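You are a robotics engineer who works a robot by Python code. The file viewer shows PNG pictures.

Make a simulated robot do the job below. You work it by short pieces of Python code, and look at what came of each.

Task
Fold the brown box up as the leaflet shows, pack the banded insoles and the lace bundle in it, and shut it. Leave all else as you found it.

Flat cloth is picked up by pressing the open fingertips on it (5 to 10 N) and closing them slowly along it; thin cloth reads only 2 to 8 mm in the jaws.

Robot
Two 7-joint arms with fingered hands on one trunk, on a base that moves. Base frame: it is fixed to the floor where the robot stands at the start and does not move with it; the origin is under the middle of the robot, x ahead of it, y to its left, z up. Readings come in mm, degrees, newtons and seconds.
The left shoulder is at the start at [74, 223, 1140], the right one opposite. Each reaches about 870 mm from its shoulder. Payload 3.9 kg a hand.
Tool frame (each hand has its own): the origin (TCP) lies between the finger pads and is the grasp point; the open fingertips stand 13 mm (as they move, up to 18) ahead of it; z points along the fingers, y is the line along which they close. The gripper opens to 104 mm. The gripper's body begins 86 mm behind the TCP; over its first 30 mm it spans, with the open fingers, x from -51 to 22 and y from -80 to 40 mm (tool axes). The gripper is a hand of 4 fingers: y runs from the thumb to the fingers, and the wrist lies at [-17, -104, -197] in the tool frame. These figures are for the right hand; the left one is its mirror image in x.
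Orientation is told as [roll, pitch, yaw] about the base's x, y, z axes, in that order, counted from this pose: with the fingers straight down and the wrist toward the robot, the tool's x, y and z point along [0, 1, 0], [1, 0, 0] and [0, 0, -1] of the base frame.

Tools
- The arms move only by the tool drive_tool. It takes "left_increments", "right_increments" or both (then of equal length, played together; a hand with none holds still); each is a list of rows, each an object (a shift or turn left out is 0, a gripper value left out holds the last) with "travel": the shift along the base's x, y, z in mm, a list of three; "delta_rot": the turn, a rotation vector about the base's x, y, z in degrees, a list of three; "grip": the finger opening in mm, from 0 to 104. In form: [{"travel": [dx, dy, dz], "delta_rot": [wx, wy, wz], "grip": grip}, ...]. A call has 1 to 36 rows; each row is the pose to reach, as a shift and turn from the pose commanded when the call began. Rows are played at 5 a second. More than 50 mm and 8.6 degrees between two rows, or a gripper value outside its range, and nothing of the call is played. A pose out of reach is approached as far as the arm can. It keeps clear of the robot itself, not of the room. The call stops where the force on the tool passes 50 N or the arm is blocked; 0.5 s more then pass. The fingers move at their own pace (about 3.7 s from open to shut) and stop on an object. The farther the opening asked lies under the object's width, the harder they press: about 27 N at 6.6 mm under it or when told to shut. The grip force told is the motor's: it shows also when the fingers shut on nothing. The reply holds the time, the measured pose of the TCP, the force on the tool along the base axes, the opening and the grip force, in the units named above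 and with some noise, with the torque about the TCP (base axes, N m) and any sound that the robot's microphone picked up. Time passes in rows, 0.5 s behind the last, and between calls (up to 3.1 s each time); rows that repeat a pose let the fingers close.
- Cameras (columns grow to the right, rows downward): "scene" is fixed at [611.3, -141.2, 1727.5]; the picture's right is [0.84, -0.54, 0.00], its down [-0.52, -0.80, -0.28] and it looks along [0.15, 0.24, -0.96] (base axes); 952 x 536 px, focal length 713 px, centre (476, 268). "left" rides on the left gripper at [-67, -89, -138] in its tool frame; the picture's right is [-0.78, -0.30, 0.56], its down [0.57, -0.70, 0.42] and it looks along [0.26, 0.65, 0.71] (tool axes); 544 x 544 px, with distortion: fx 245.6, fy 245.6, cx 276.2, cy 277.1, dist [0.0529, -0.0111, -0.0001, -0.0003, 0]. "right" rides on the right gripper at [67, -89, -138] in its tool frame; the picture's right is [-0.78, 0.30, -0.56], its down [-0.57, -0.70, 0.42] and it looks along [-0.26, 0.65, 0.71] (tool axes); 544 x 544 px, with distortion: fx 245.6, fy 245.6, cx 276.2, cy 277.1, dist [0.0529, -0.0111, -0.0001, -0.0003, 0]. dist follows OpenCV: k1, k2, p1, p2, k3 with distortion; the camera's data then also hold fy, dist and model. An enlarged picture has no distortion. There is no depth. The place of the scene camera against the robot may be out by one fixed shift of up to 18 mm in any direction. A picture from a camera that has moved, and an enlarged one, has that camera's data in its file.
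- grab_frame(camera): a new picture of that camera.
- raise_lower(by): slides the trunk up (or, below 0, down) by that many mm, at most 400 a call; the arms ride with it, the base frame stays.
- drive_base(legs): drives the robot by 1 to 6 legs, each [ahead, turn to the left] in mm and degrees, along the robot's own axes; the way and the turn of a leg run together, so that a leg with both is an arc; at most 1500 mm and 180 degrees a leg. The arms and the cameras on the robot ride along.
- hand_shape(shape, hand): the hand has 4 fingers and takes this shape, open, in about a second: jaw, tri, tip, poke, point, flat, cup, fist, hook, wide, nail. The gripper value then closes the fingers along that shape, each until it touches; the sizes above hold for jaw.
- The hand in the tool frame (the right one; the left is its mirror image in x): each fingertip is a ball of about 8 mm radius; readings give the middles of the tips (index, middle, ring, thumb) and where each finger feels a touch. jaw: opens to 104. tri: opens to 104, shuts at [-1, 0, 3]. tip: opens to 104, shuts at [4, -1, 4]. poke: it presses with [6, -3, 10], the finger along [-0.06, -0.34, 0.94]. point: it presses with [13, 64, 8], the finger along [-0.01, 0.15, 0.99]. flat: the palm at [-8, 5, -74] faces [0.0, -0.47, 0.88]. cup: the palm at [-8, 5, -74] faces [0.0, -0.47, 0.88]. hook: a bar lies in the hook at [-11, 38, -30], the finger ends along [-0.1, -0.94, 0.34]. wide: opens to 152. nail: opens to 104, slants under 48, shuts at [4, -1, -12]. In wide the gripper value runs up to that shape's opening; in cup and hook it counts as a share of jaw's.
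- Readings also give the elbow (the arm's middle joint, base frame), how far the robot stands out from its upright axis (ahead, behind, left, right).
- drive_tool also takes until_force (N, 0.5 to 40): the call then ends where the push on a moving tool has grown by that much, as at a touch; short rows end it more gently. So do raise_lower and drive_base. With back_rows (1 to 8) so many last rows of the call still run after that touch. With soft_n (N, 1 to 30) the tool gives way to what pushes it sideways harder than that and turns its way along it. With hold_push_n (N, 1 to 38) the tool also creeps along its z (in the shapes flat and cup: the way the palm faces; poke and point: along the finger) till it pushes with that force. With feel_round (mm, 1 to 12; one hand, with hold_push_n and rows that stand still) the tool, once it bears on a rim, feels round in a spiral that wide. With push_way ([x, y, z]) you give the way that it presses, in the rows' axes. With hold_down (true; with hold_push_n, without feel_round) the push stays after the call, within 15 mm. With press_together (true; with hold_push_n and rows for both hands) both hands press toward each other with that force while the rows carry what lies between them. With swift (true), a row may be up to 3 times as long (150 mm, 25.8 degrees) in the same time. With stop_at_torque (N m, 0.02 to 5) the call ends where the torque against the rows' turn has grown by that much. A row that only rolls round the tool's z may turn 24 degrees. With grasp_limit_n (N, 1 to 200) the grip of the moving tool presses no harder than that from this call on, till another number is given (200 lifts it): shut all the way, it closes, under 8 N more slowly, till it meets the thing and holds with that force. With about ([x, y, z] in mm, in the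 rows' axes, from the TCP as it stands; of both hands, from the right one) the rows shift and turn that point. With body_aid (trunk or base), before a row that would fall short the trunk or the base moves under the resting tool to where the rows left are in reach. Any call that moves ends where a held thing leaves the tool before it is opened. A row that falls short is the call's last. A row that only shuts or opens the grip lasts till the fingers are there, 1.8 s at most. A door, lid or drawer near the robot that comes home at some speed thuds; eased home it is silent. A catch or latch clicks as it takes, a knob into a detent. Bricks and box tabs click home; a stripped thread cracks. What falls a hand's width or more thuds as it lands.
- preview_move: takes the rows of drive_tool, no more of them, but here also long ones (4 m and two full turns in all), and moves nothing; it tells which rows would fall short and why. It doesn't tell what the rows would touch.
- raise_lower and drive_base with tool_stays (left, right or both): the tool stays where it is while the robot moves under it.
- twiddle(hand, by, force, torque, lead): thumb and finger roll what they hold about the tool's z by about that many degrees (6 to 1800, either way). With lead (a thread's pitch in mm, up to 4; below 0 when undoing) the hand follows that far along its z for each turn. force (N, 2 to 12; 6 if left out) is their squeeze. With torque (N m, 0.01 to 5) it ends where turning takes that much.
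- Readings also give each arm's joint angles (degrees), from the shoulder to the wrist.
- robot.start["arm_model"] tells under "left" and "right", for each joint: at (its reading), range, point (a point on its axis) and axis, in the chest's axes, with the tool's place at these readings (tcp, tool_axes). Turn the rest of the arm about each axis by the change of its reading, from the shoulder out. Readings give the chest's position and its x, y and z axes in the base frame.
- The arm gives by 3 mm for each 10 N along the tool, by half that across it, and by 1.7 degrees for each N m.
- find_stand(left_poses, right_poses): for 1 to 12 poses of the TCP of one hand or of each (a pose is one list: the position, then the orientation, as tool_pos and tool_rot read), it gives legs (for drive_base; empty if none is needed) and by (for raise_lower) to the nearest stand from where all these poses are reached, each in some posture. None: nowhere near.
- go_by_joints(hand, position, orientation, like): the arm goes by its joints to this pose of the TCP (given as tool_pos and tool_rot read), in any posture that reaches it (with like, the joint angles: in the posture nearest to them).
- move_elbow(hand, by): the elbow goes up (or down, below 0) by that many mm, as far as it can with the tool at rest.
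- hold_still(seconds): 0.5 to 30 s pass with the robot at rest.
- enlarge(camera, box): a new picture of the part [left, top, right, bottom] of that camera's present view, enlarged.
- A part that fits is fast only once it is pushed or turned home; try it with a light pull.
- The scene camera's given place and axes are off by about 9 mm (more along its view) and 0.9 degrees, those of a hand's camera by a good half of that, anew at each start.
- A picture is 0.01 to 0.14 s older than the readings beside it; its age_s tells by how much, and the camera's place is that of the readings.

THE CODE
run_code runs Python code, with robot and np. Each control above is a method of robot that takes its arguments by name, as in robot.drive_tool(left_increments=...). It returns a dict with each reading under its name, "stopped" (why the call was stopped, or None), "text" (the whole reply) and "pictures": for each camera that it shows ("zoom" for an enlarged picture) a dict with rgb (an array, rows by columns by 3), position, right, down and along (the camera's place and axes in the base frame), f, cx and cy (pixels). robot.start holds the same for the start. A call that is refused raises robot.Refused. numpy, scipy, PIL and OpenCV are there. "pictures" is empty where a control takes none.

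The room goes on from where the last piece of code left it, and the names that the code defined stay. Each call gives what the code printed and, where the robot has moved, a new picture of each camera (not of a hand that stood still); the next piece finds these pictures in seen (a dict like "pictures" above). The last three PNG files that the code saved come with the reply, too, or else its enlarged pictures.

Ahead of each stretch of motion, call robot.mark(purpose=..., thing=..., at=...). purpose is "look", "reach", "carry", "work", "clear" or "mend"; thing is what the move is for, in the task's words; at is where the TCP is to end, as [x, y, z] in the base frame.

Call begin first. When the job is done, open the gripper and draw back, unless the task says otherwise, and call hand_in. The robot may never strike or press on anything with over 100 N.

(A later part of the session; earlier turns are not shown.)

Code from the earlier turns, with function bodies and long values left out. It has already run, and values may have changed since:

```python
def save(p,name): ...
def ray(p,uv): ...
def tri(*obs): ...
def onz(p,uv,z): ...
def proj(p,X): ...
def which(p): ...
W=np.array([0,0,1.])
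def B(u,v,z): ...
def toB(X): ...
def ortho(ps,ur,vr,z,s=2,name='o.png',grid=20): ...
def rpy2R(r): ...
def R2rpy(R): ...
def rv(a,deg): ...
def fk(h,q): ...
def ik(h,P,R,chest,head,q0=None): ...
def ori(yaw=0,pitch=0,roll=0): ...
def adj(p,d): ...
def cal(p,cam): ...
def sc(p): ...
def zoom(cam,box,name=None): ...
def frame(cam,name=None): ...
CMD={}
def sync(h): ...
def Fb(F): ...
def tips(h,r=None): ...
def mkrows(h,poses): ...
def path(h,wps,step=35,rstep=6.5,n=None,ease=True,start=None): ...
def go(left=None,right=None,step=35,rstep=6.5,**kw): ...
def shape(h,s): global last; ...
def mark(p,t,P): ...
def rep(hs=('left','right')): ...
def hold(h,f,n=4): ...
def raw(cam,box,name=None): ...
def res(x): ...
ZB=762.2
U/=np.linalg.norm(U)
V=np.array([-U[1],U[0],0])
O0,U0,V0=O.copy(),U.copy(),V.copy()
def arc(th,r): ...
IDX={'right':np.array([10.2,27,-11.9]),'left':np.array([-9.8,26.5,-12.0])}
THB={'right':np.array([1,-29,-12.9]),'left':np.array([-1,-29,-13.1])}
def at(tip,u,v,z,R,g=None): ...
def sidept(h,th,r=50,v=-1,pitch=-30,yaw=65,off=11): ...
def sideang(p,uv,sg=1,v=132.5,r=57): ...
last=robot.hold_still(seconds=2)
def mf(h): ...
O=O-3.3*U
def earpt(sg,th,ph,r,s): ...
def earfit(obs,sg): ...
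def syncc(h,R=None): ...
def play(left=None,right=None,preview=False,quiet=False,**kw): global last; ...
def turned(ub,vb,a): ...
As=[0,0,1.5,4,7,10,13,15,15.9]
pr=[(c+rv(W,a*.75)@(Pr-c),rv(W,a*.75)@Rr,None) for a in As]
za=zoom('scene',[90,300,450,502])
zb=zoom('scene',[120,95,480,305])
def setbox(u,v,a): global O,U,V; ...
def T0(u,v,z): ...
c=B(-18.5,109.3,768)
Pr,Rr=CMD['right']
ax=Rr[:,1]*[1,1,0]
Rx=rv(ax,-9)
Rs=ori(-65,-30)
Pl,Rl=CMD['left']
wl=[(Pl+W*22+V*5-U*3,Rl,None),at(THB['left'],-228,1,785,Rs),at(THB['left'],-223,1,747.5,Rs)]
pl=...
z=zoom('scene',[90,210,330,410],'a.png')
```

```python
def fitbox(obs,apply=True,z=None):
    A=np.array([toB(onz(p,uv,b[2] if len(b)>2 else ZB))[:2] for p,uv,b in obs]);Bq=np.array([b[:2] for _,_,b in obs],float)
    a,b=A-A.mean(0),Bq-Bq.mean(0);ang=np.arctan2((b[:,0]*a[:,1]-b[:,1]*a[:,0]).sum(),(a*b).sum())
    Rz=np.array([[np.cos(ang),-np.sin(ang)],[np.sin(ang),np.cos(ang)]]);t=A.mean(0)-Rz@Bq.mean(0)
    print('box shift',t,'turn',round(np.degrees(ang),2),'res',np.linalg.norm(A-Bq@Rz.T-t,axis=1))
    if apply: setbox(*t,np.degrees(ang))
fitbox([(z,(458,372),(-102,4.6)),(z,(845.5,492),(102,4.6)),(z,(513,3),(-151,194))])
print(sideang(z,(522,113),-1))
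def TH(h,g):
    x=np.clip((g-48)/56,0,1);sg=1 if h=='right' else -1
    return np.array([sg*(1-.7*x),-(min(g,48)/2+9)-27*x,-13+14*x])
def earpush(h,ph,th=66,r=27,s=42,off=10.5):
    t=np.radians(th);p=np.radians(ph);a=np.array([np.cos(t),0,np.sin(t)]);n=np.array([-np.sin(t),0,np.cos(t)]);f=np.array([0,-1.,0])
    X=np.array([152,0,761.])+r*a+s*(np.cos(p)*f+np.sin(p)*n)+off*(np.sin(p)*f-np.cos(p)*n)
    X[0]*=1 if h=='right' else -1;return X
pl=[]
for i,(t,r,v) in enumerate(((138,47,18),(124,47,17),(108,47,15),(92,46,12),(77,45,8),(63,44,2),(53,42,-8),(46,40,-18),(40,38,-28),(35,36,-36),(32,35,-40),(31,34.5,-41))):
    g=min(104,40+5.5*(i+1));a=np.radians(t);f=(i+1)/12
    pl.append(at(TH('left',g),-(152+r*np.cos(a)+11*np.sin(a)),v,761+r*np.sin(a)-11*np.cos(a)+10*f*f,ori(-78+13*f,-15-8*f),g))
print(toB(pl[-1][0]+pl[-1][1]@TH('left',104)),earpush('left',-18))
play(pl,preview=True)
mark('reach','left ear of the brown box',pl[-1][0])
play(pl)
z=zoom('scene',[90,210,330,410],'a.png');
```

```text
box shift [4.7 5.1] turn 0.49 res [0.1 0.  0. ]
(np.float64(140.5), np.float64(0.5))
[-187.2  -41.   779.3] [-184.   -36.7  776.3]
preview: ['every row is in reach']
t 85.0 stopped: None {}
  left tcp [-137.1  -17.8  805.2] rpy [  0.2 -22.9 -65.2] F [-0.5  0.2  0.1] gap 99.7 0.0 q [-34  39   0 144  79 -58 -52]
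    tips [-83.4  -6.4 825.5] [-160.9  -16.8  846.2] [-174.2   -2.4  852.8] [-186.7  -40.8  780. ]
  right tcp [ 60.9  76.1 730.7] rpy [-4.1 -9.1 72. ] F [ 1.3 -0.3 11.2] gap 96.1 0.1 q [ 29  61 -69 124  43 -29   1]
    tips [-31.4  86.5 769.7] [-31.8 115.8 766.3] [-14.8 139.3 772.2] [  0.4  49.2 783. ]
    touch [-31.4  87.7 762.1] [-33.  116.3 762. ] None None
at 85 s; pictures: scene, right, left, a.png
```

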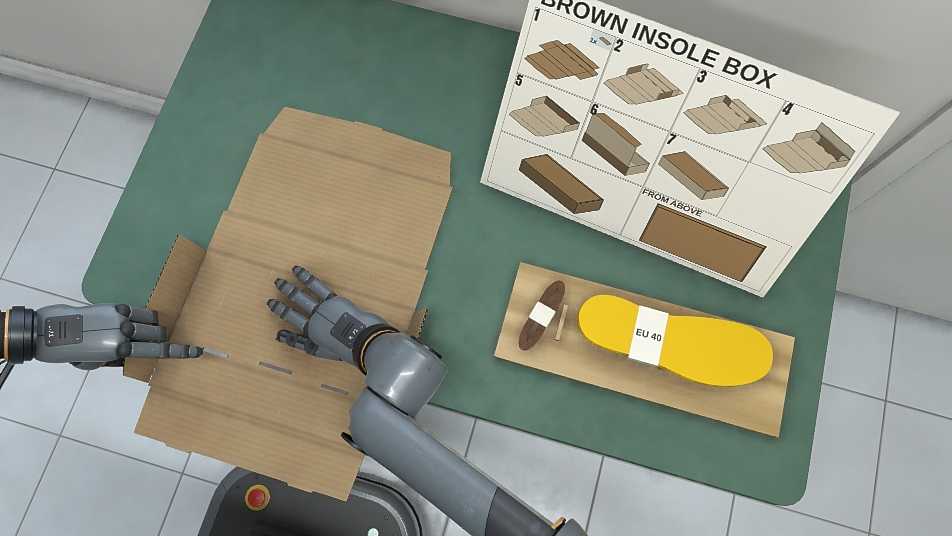

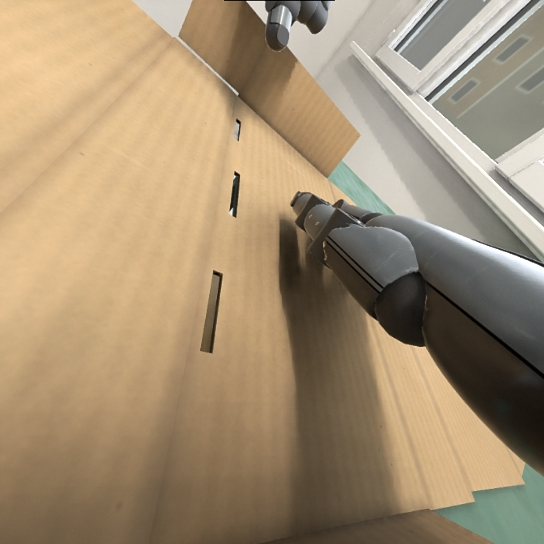

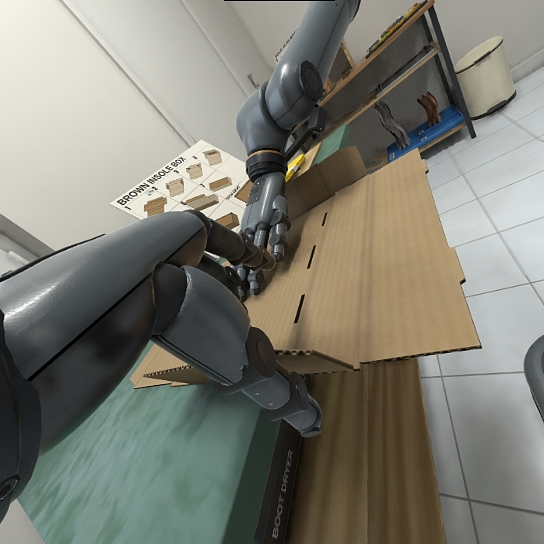

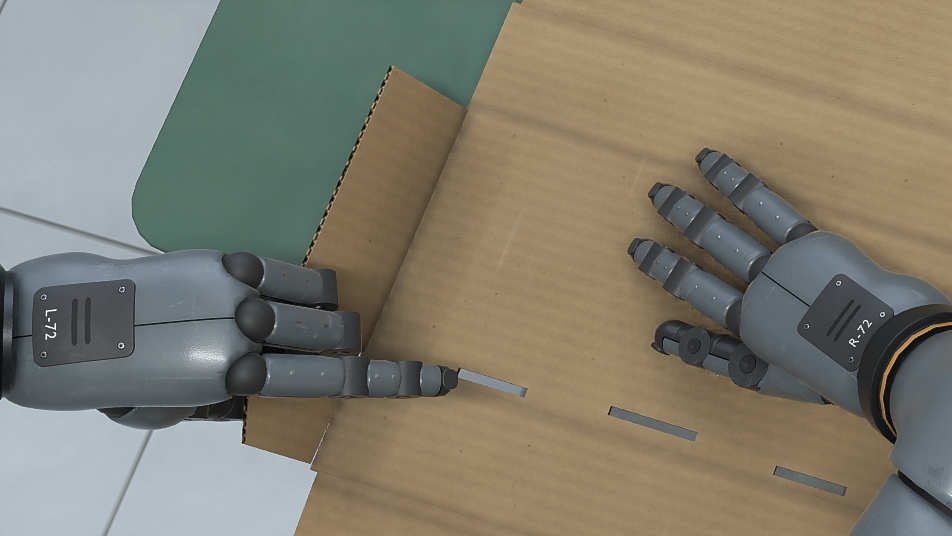

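```python
print(sideang(z,(391,67),-1))
print('chest',toB(last['chest position']),last['robot x, y, heading'],last['trunk travel left (down, up)'])
HD=last['robot x, y, heading'][2];FW=np.array([np.cos(np.radians(HD)),np.sin(np.radians(HD)),0])
def track(h,poses,back=0,up=0,q=None,show=True,side=0):
    ch=np.array(last['chest position'])-FW*back+W*up+np.cross(FW,W)*side;q=np.array(last[h+'_joint angles']) if q is None else q;out=[]
    for P,R,g in poses:
        q,e,pts=ik(h,P,R,ch,HD,q);out.append((q,e))
        if show: print('  ',np.round(q).astype(int),round(e,1),'elbow',toB(pts[3]).round(),'wrist',toB(pts[5]).round())
    return out
def earpath(h,tip,phs,th=66):
    sg=1 if h=='right' else -1
    return [at(tip,*earpush(h,ph,th),ori(sg*np.interp(ph,[-10,160],[65,12]),-23)) for ph in phs]
for back,up in ((120,0),(170,-40)):
    print(back,up)
    print(' left ear');track('left',earpath('left',TH('left',104),[0,40,80,120,160]),back,up)
    print(' left hold');track('left',[(B(-70,100,758),ori(-85),None)],back,up)
    print(' front');track('right',[(B(45,v,z),ori(0,p),None) for v,z,p in ((0,785,0),(18,816,-26),(5,830,-55),(-40,822,-75),(-90,770,-85),(-113,715,-90))],back,up,q=np.array([10,30,-30,110,0,-60,10.]))
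```

```text
(np.float64(70.5), np.float64(0.8))
chest [  18.2 -351.9 1139.5] [206.8, -115.9, 40.3] [-592.0, 348.0]
120 0
 left ear
   [ -9  36  -8 127  73 -59 -42] 0.0 elbow [-370. -422.  902.] wrist [-285.  -83.  946.]
   [-11  27 -13 132  50 -57 -26] 0.0 elbow [-331. -435.  880.] wrist [-246. -103.  958.]
   [-10  17 -17 130  29 -57 -15] 0.0 elbow [-280. -428.  860.] wrist [-211. -102.  966.]
   [ -7   8 -18 125  11 -56  -6] 0.0 elbow [-235. -414.  851.] wrist [-189.  -89.  967.]
   [ -6   0 -16 119  -3 -54   2] 0.0 elbow [-199. -405.  849.] wrist [-182.  -76.  960.]
 left hold
   [ 31  25 -27  88  66 -80 -52] 0.0 elbow [-300. -221.  929.] wrist [-176.  108.  955.]
 front
   [  2   5 -42 115 -20 -86  41] 0.0 elbow [ 246. -366.  851.] wrist [  62. -104.  982.]
   [ -3  15 -50 116 -44 -64  58] 0.0 elbow [ 294. -398.  854.] wrist [  62. -162.  947.]
   [  1  30 -60 107 -81 -63 101] 0.0 elbow [ 363. -377.  877.] wrist [  62. -216.  857.]
   [   4   31  -69   95 -104  -78  120] 0.0 elbow [ 368. -366.  880.] wrist [  62. -257.  772.]
   [   4   26  -73   77 -115  -93  131] 0.0 elbow [ 340. -373.  868.] wrist [  62. -295.  683.]
   [   4   16  -74   55 -119 -104  141] 0.0 elbow [ 294. -373.  855.] wrist [  62. -310.  611.]
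170 -40
 left ear
   [  2  37  -8 122  74 -63 -37] 0.0 elbow [-373. -415.  866.] wrist [-285.  -83.  946.]
   [  0  30 -12 127  53 -60 -21] 0.0 elbow [-342. -422.  846.] wrist [-246. -103.  958.]
   [  3  21 -16 126  32 -60  -8] 0.0 elbow [-301. -411.  829.] wrist [-211. -102.  966.]
   [  5  14 -17 120  15 -60   2] 0.0 elbow [-265. -396.  821.] wrist [-189.  -89.  967.]
   [  7   9 -16 114   1 -58  11] 0.0 elbow [-238. -388.  818.] wrist [-182.  -76.  960.]
 left hold
   [ 42  24 -25  76  69 -82 -54] 0.0 elbow [-282. -227.  922.] wrist [-176.  108.  955.]
 front
   [ 13   3 -37 110 -14 -90  39] 0.0 elbow [ 235. -359.  823.] wrist [  62. -104.  982.]
   [  6  12 -45 114 -35 -68  53] 0.0 elbow [ 279. -395.  816.] wrist [  62. -162.  947.]
   [  7  27 -56 108 -73 -59  94] 0.0 elbow [ 352. -397.  836.] wrist [  62. -216.  857.]
   [  9  32 -65  98 -98 -73 117] 0.0 elbow [ 369. -389.  845.] wrist [  62. -257.  772.]
   [   8   28  -70   83 -111  -87  128] 0.0 elbow [ 351. -397.  835.] wrist [  62. -295.  683.]
   [   8   21  -72   65 -116  -97  137] 0.0 elbow [ 316. -398.  823.] wrist [  62. -310.  611.]
at 85 s; pictures: none, as the robot has not moved
```

```python
mark('reach','left ear of the brown box',last['left_tool_pos'])
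last=robot.drive_base(legs=[[-150,0]],tool_stays='both');rep()
print('chest',toB(last['chest position']),last['robot x, y, heading'])
z=zoom('scene',[90,190,370,410],'a.png');
```

```text
t 88.5 stopped: None {}
  left tcp [-137.1  -17.3  805. ] rpy [  0.1 -23.1 -65.3] F [-0.2 -0.5  0.2] gap 99.6 0.0 q [ -2  39  -8 120  80 -61 -46]
    tips [-83.4  -6.  825.5] [-161.   -16.2  846. ] [-174.3   -1.8  852.4] [-188.   -41.1  779.8]
  right tcp [ 61.   76.3 730.8] rpy [-4.2 -9.1 72. ] F [ 1.2 -1.2  8.9] gap 0.0 0.0 q [ 49  49 -70  96  81 -30 -27]
    tips [-31.2  86.1 769. ] [-32.6 116.2 767.3] [-14.7 139.5 772.3] [  0.4  49.3 783. ]
    touch [-29.7  86.7 762.4] [-32.1 116.7 761.6] None None
chest [  18.8 -501.7 1138.3] [90.9, -210.3, 40.4]
at 89 s; pictures: scene, right, a.png
```

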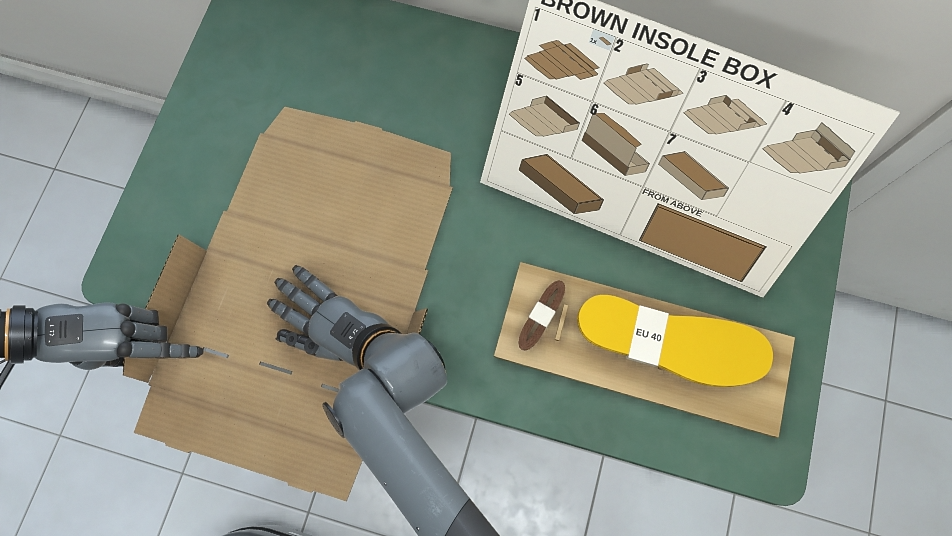

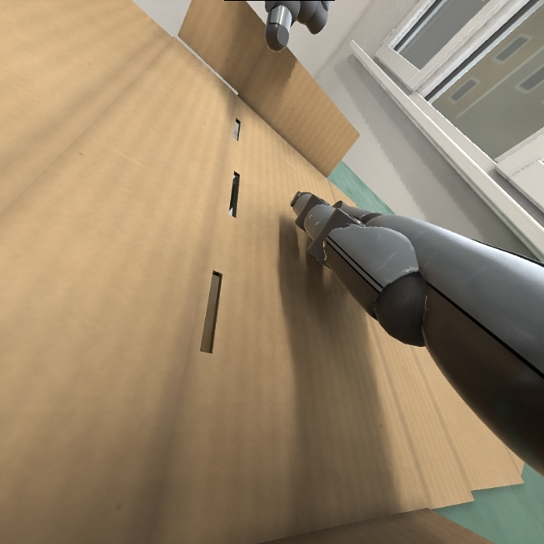

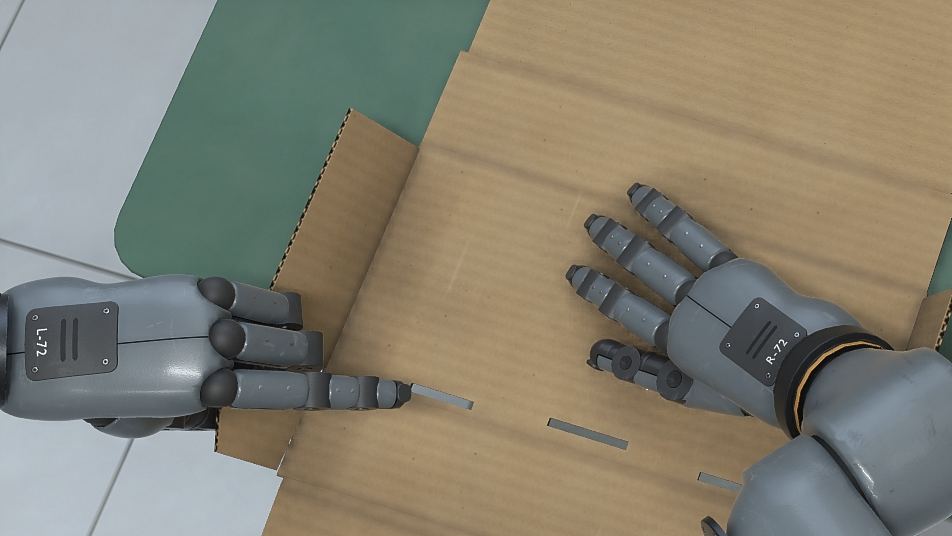

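```python
sync('left');syncc('right')
pl=earpath('left',TH('left',104),[-14,-2,14,32,50,68,86,104,120,134,145,152],70)
play(pl,preview=True)
mark('work','fold the left ear in',pl[-1][0])
play(pl,until_force=4.5)
z=zoom('scene',[90,190,370,410],'a.png');zoom('right',[180,0,380,200],'b.png');
```

```text
preview: ['every row is in reach']
t 94.8 stopped: None {}
  left tcp [-121.1   85.   819.9] rpy [  0.  -22.8 -14.6] F [-1.2 -0.4  0.8] gap 98.7 0.0 q [  1  13 -20 115   2 -52  13]
    tips [-95.9 133.8 840.1] [-137.1   67.4  860.9] [-156.7   66.3  867.4] [-137.6   26.3  796.4]
    touch None None None [-124.    31.5  815.7]
  right tcp [ 59.2  76.9 733.4] rpy [-4.4 -9.8 72. ] F [1.  0.6 4.2] gap 0.0 0.1 q [ 48  49 -70  96  81 -29 -27]
    tips [-33.4  88.1 771.8] [-33.5 117.4 769.5] [-16.  139.8 776.2] [ -0.8  49.5 786.1]
    touch None [-32.4 117.4 763.7] None None
at 95 s; pictures: scene, left, a.png, b.png
```

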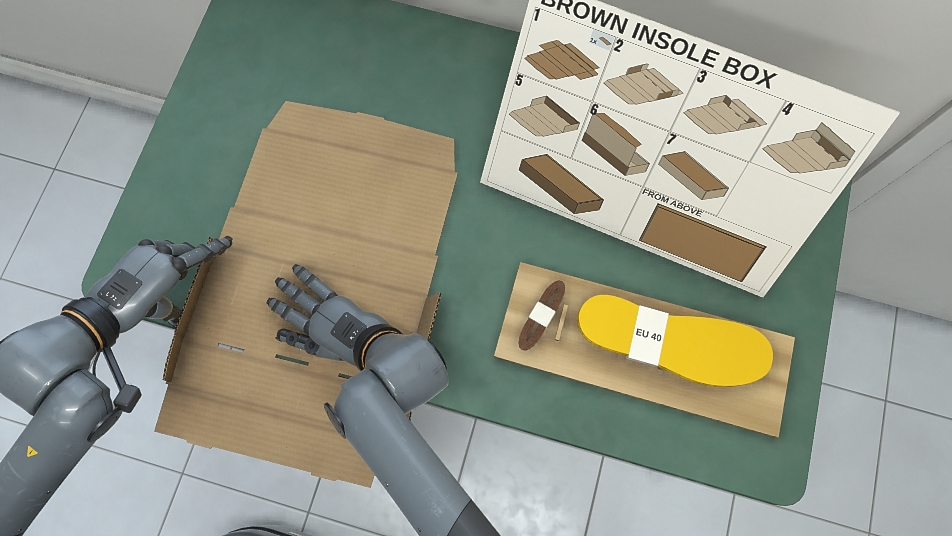

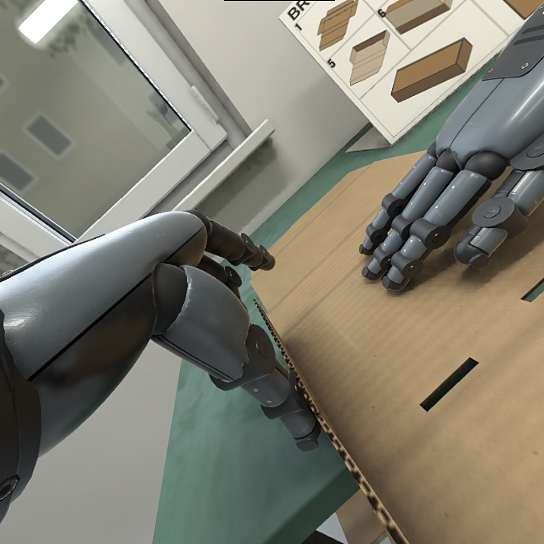

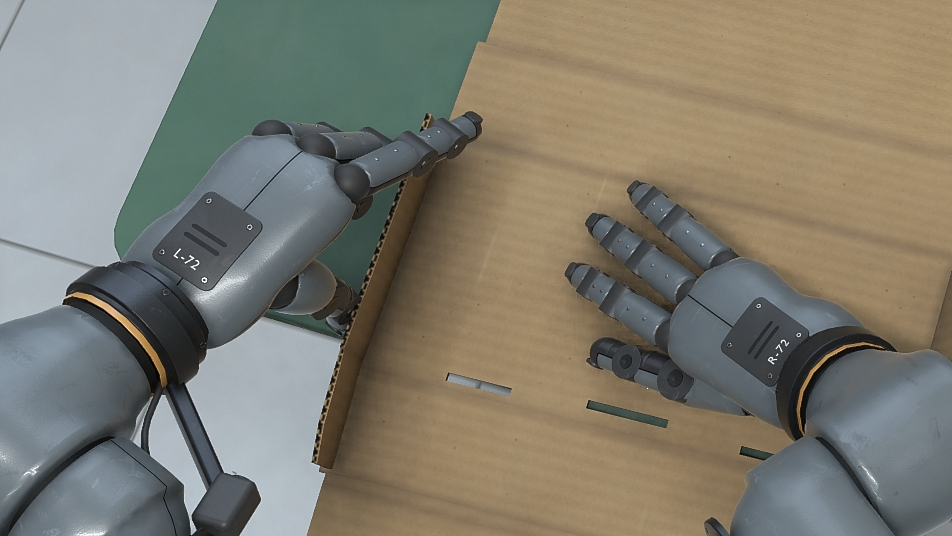

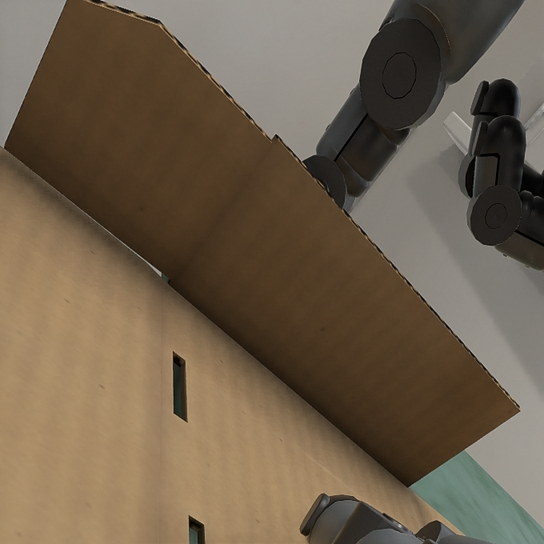

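```python
fitbox([(z,(446.5,376.5),(-102,4.6)),(z,(667.5,424.5),(22.7,8.6)),(z,(478,42),(-151,194))])
print(sideang(z,(429,114),-1))
syncc('right');Pr,Rr=CMD['right']
TL_=TH('left',104)
wl=[at(TL_,-178,15,792,ori(-30,-23)),at(TL_,-188,-25,782,ori(-55,-23)),at(TL_,-183,-45,779,ori(-65,-23))]
mark('mend','left ear of the brown box',wl[-1][0])
go(wl,[(Pr-W*10,Rr,None)])
z=zoom('scene',[90,190,370,410],'a.png');zoom('right',[160,0,360,200],'b.png');zoom('left',[260,290,420,450],'c.png');
```

```text
box shift [16.8 16.1] turn 2.86 res [0.3 0.3 0. ]
(np.float64(103.5), np.float64(0.6))
t 97.2 stopped: None {}
  left tcp [-133.7  -21.6  801.8] rpy [  0.  -22.8 -65.2] F [0.2 0.5 0. ] gap 99.7 0.0 q [  1  48 -18 122  79 -48 -38]
    tips [-80.  -10.2 822. ] [-157.5  -20.5  842.8] [-170.8   -6.   849.3] [-184.5  -45.3  777.6]
  right tcp [ 45.6  58.3 725.5] rpy [ -4.5 -11.1  68.9] F [ 1.6 -0.6  9.7] gap 0.0 0.0 q [ 48  49 -70  95  82 -28 -30]
    tips [-45.6  73.4 768.6] [-45.4 103.8 767.4] [-25.2 124.7 770.4] [-14.7  33.7 779.2]
    touch [-45.7  73.6 762.9] [-44.7 103.1 761. ] None None
at 97 s; pictures: scene, right, left, a.png, b.png, c.png
```

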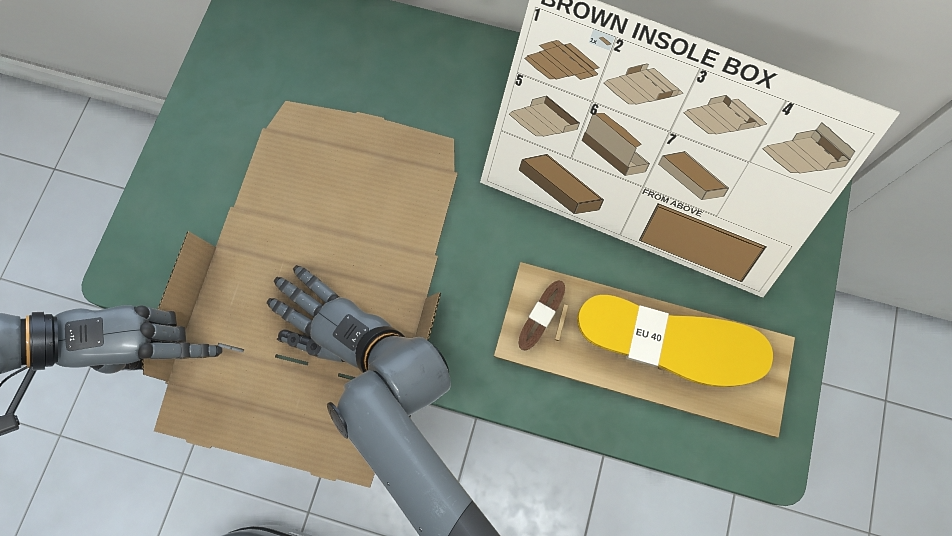

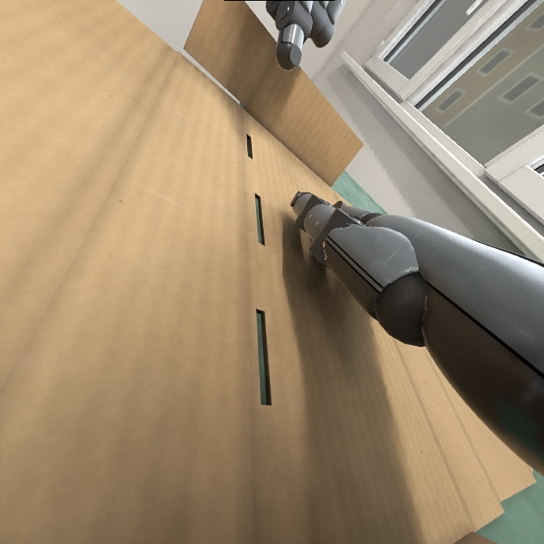

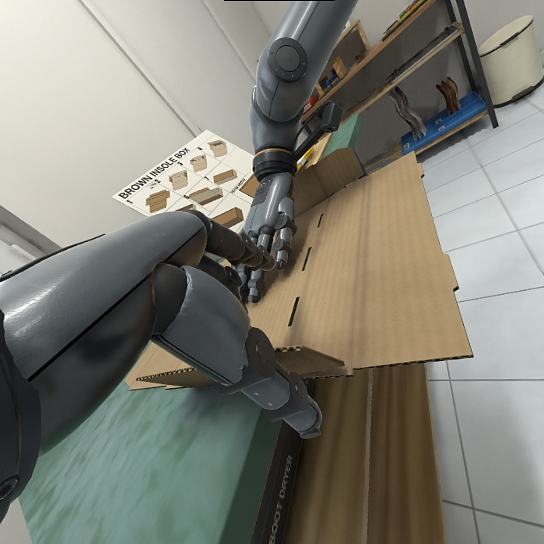

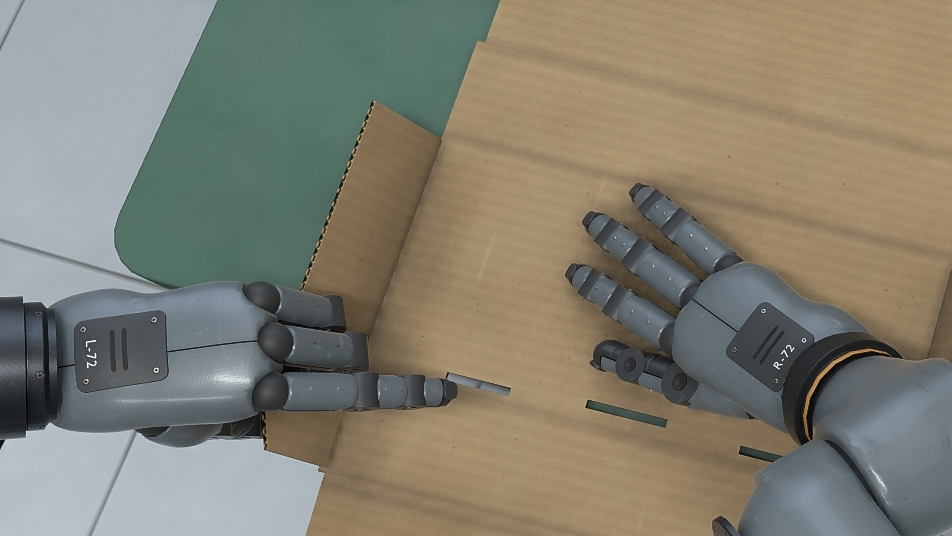

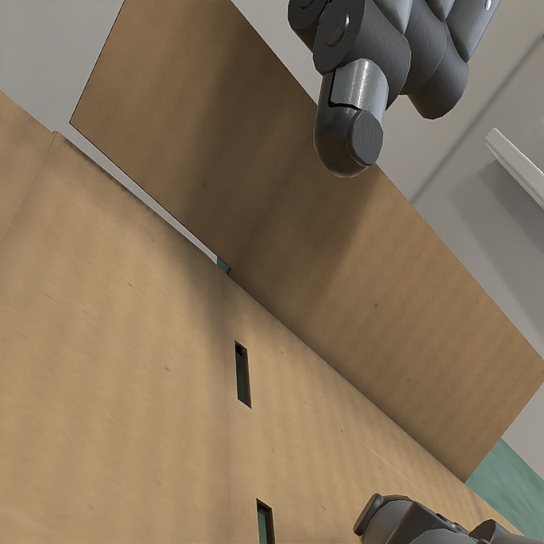

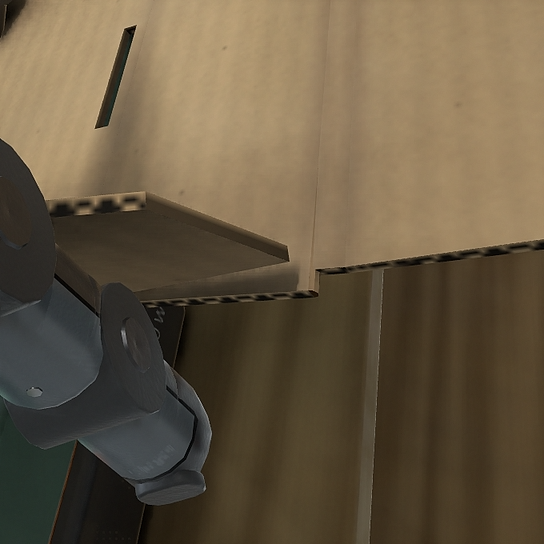

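```python
mark('work','hold the brown box floor down',CMD['right'][0])
play(right=[CMD['right']+(None,)]*3,hold_push_n=13,hold_down=True,push_way=[0,0,-1])
sync('left')
def earpath(h,tip,phs,th=66,r=24,s=44):
    sg=1 if h=='right' else -1
    return [at(tip,*earpush(h,ph,th+np.interp(ph,[-5,10,50,90,150],[0,10,9,0,-8]),r,s),ori(sg*np.interp(ph,[-10,160],[65,12]),-23)) for ph in phs]
pl=earpath('left',TL_,[-6,4,14,28,44,58,66],70)
mark('work','fold the left ear in',pl[-1][0])
play(pl)
z=zoom('scene',[90,190,370,410],'a.png');zoom('right',[160,0,360,200],'b.png');
```

```text
t 98.2 stopped: None {'left_mean force': [0.36, 0.15, -0.05], 'right_mean force': [0.63, -1.36, 11.01], 'right_still pressing with': 13}
  left tcp [-133.9  -21.6  802. ] rpy [  0.1 -22.7 -65.1] F [-0.6  0.8 -0.7] gap 99.7 0.0 q [  1  48 -18 122  79 -48 -38]
    tips [-80.2 -10.1 822.1] [-157.5  -20.6  843.1] [-170.8   -6.2  849.6] [-184.7  -45.4  777.9]
  right tcp [ 44.   60.5 726.5] rpy [ -4.5 -11.6  69. ] F [ 0.8  0.3 11.7] gap 95.8 0.0 q [ 48  48 -69  95  82 -28 -30]
    tips [-45.6  74.3 768.2] [-46.  104.4 768.1] [-26.5 126.6 772.2] [-15.8  35.6 780.6]
    touch [-45.2  74.4 763.3] [-45.7 104.6 762.8] None None
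t 100.0 stopped: None {'right_still pressing with': 13}
  left tcp [-88.8  14.2 818.6] rpy [  0.  -23.3 -41.3] F [ 0.3 -0.3  0. ] gap 102.6 0.1 q [ -1  29 -25 124  28 -47  -2]
    tips [-44.5  46.2 839.3] [-111.2    5.3  859.5] [-129.2   13.1  865.9] [-125.1  -27.   794.3]
    touch None None None [-120.1  -20.8  795.6]
  right tcp [ 43.9  60.6 727. ] rpy [ -4.6 -11.7  69. ] F [ 0.4  0.3 13. ] gap 95.8 0.1 q [ 47  48 -69  95  83 -28 -30]
    tips [-45.7  74.7 768.7] [-46.1 104.4 768.8] [-26.6 126.6 772.9] [-15.9  35.6 781.1]
    touch [-45.5  74.7 763.5] [-45.7 105.6 763.1] None None
at 100 s; pictures: scene, right, left, a.png, b.png
```

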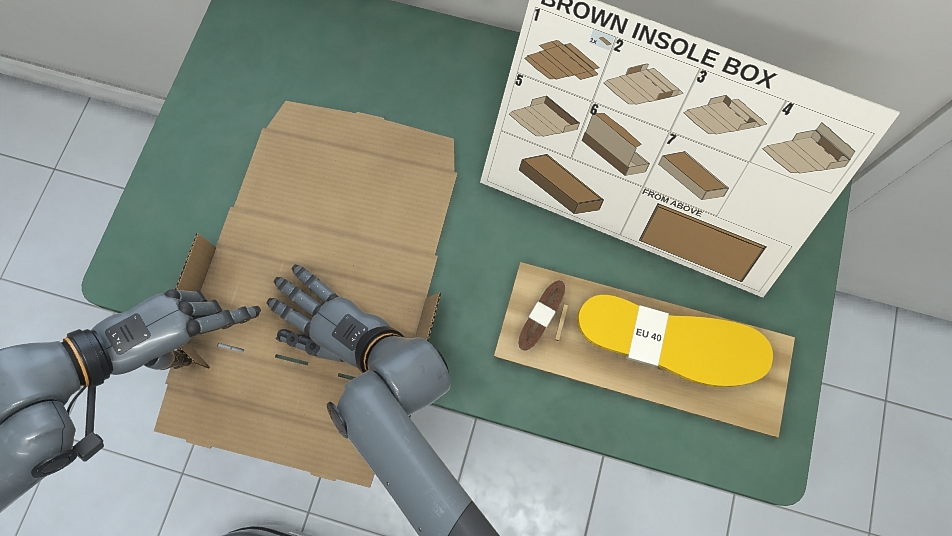

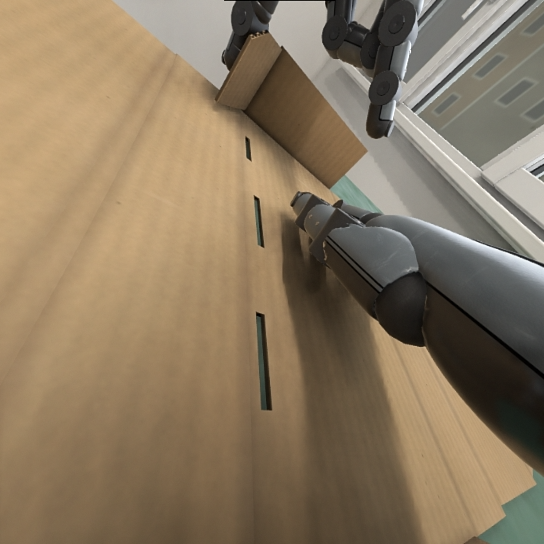

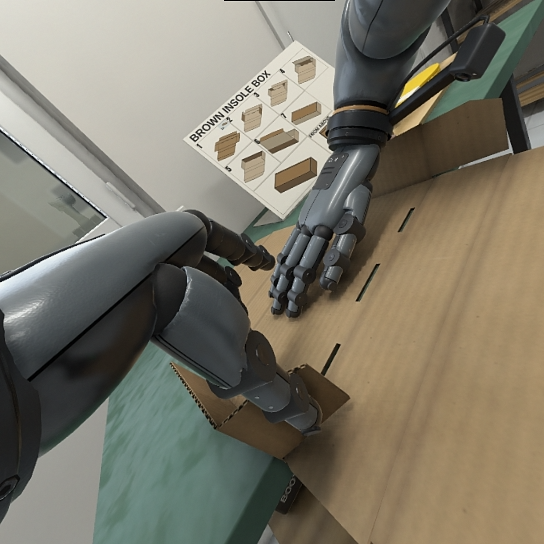

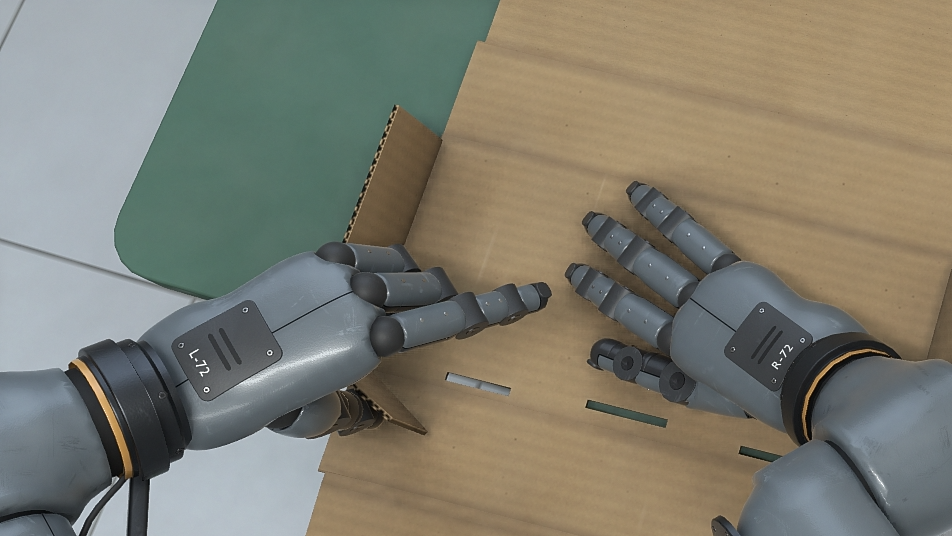

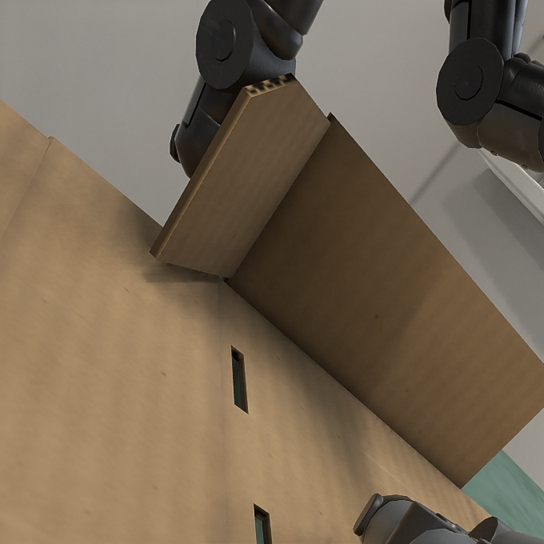

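```python
pl=earpath('left',TL_,[74,88,104,120,134,146,154,158],70)
mark('work','fold the left ear in',pl[-1][0])
play(pl+[pl[-1]]*2);mf('left')
z=zoom('scene',[90,190,370,410],'a.png');zr=zoom('right',[200,20,400,220],'b.png');
```

```text
t 103.1 stopped: None {'left_mean force': [-0.13, -0.78, 0.43], 'right_mean force': [0.37, 0.05, 12.62], 'right_still pressing with': 13}
  left tcp [-129.2   90.4  819.5] rpy [ -0.1 -23.  -12.8] F [0.6 0.5 0.5] gap 91.3 0.0 q [  4  13 -23 111  -5 -52  22]
    tips [-105.5  139.9  839.9] [-144.7   72.2  860.5] [-164.3   70.5  866.9] [-140.1   41.8  796.8]
    touch None None None [-145.8   39.8  787.4]
  right tcp [ 43.5  59.  727. ] rpy [ -4.7 -11.9  69.1] F [ 0.8  0.9 14.4] gap 0.1 0.1 q [ 47  48 -69  95  83 -27 -30]
    tips [-45.5  73.2 768.1] [-46.  103.8 767.7] [-26.9 124.8 773.3] [-16.1  33.8 781.2]
    touch [-44.9  73.  762.6] [-45.6 103.1 763.2] None None
  mean left [0.48, -0.63, 0.43]
at 105 s; pictures: scene, left, a.png, b.png
```

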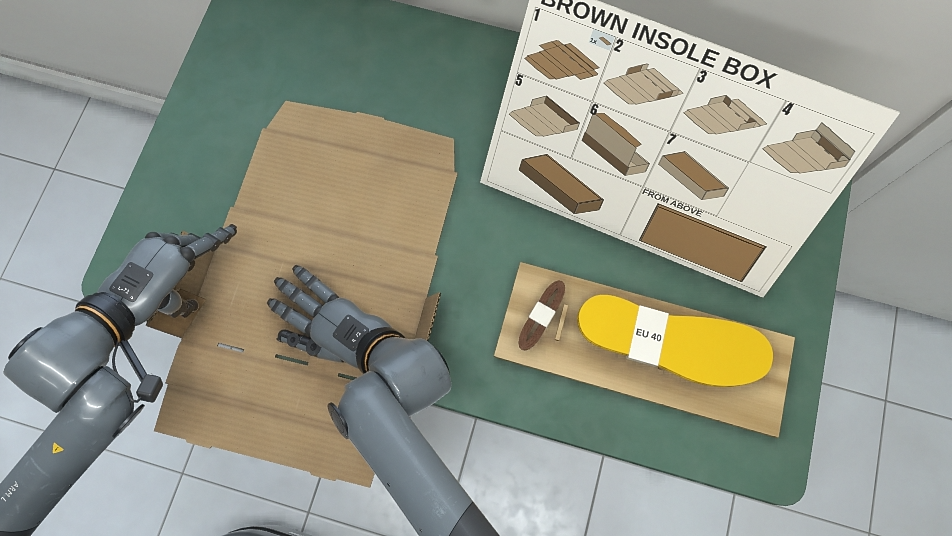

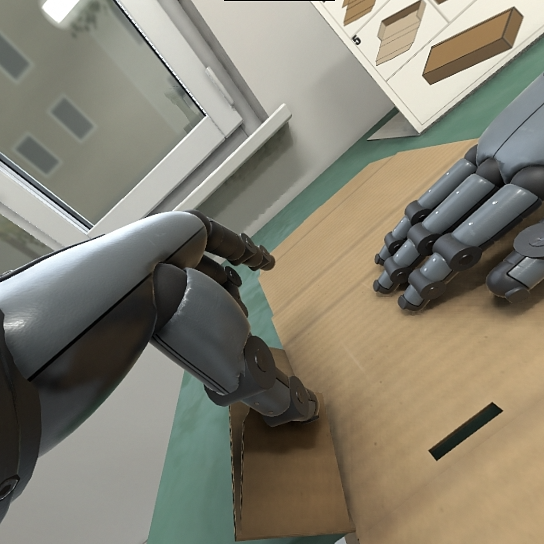

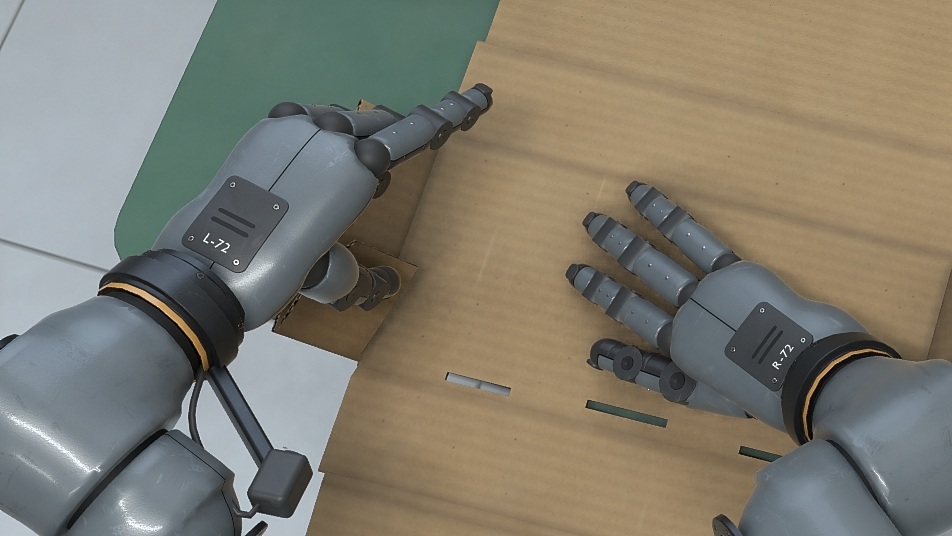

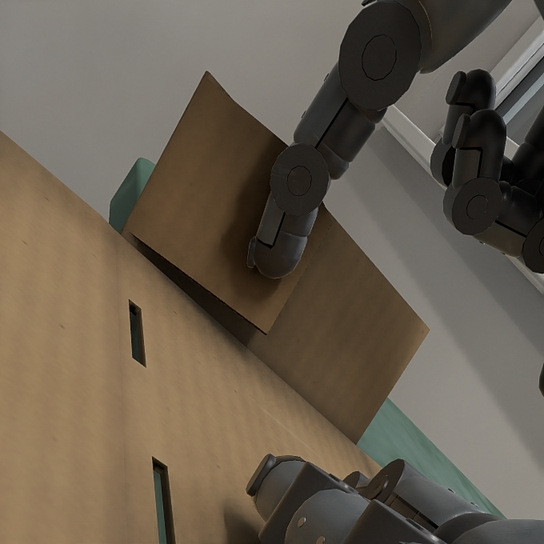

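```python
wl=[at(TL_,*earpush('left',125,66,24,48),ori(-20,-23)),at(TL_,*earpush('left',100,70,24,64),ori(-27,-23)),at(TL_,*earpush('left',97,70,28,78),ori(-32,-23)),at(TL_,-105,20,850,ori(-48,-15)),(B(-152,90,855),ori(-80,0),None)]
go(wl+[(B(-152,98,802),ori(-90),None)],preview=True)
mark('reach','left side wall of the brown box',B(-152,98,802))
go(wl)
shape('left','jaw')
z=zoom('scene',[90,190,370,410],'a.png');zr=zoom('right',[180,0,400,220],'b.png');
```

```text
preview: ['every row is in reach']
t 111.1 stopped: None {'right_still pressing with': 13}
  left tcp [-153.7   90.5  855.1] rpy [  0.1  -0.4 -80.1] F [ 0.4  0.4 -0.4] gap 100.3 0.1 q [ 38  40 -24  92  79 -81 -43]
    tips [-95.3  88.4 853.4] [-159.4  100.6  901.1] [-165.6  118.5  909.4] [-213.    80.1  853.4]
  right tcp [ 42.7  61.3 726.5] rpy [ -4.8 -11.8  69.2] F [-0.4 -0.3 13. ] gap 95.9 0.0 q [ 47  48 -69  94  83 -27 -30]
    tips [-47.3  75.6 769.3] [-46.7 104.4 768.2] [-28.  127.  772.7] [-17.   36.  780.5]
    touch [-47.1  75.1 763.2] [-45.6 105.1 764.4] None None
left jaw [[-12.2, 57.2, 2.1], [11.0, 52.7, 4.6], [33.5, 51.2, 2.1], [0.0, -60.2, 1.3]] 100.3
at 112 s; pictures: scene, left, a.png, b.png
```

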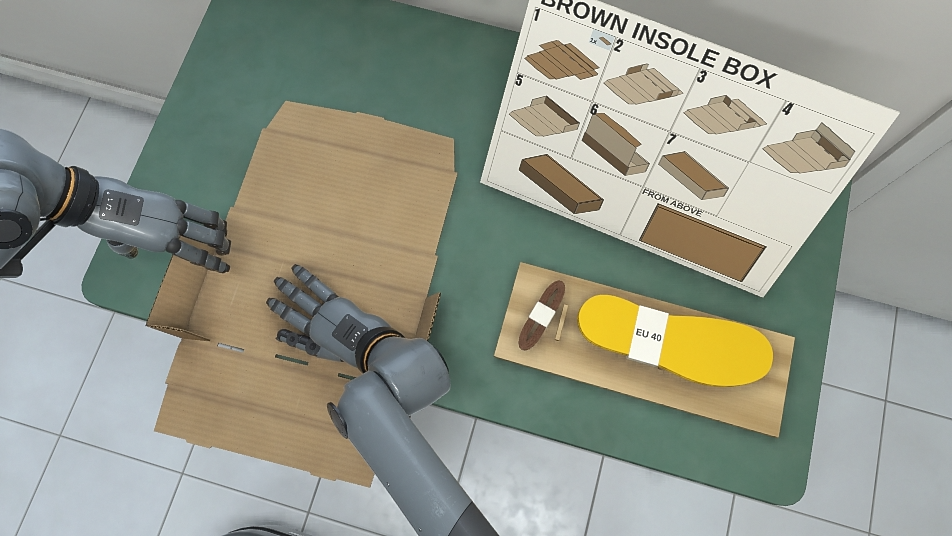

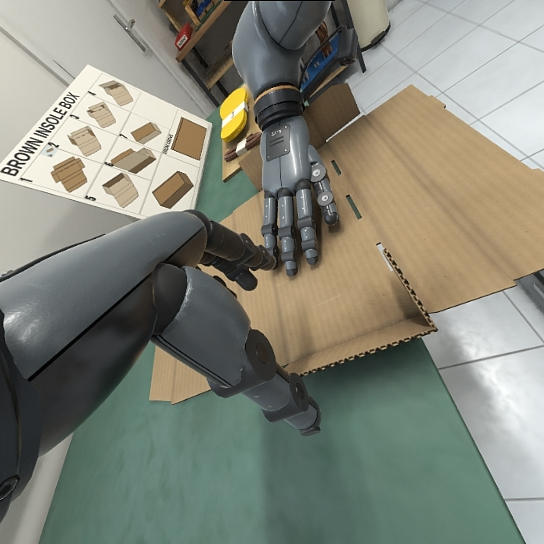

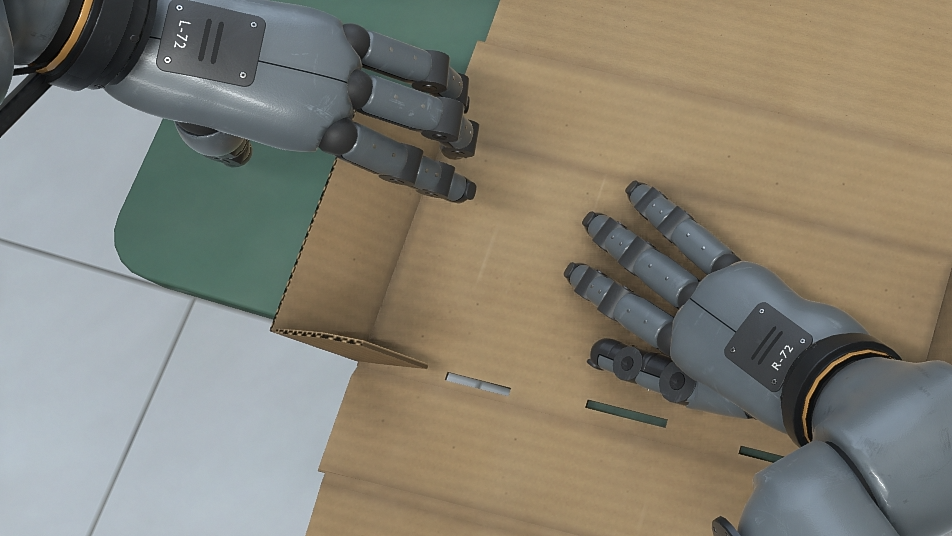

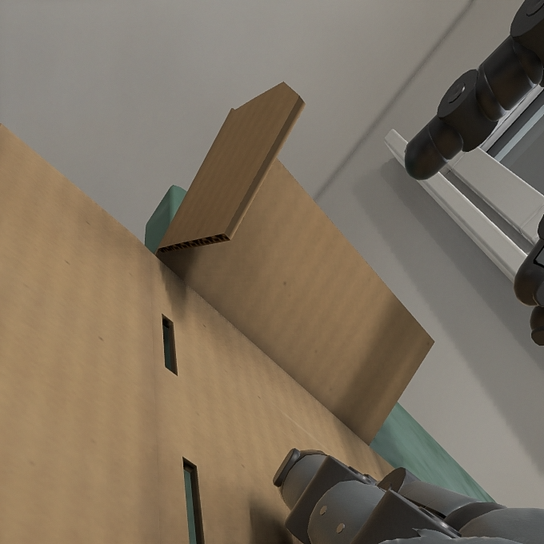

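```python
print(earfit([(z,(427,367),(2,59)),(z,(273,329),(57,0)),(zr,(434,342),(57,0))][:2]+[(zr,(229,237),(2,59)),(zr,(303,100),(45,59))],-1),sideang(zr,(434,342),-1))
fl=frame('left');print(toB(onz(fl,(358,218),ZB)),toB(onz(fl,(348,196),ZB)),toB(onz(fl,(150,400),ZB)))
sync('left')
pl=path('left',[(B(-154,98,825),ori(-90),75),(B(-152,98,802),ori(-90),50)],step=20)
pl+=[(B(-152,98,802),ori(-90),0)]
mark('work','hold the left side wall upright',B(-152,98,802))
play(pl)
z=zoom('scene',[90,190,370,410],'a.png');zr=zoom('right',[180,0,400,220],'b.png');
```

```text
(array([58.5, 94. ]), array([-1.9, -0.3, -4.4,  3.5, -0.9,  0.4, -1.4,  1.5])) (np.float64(61.0), np.float64(2.6))
[-19.5  11.3 762.2] [ 21.6   9.5 762.2] [-128.   372.9  762.2]
t 117.0 stopped: None {'right_still pressing with': 13}
  left tcp [-151.6   96.8  804.3] rpy [ -0.1   0.2 -89.8] F [1.3 0.6 0.9] gap 0.0 27.0 q [ 40  36 -28  81  81 -82 -58]
    tips [-152.3   89.7  801.6] [-151.5  107.7  802.4] [-152.2  126.   803.6] [-166.1   96.8  802.2]
    touch [-156.4   89.6  800.8] [-156.7  107.7  801.3] [-156.5  126.1  803.9] [-160.3   97.1  803.2]
  right tcp [ 43.2  60.2 725.2] rpy [ -4.8 -11.9  69.1] F [-0.1  0.8 12.8] gap 95.9 0.2 q [ 47  48 -69  94  83 -27 -30]
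    tips [-45.8  74.4 768. ] [-46.1 105.  767.5] [-27.3 125.9 771.5] [-16.5  34.9 779.3]
    touch [-45.7  74.6 761.5] [-45.7 104.4 761.1] None None
at 117 s; pictures: scene, left, a.png, b.png
```

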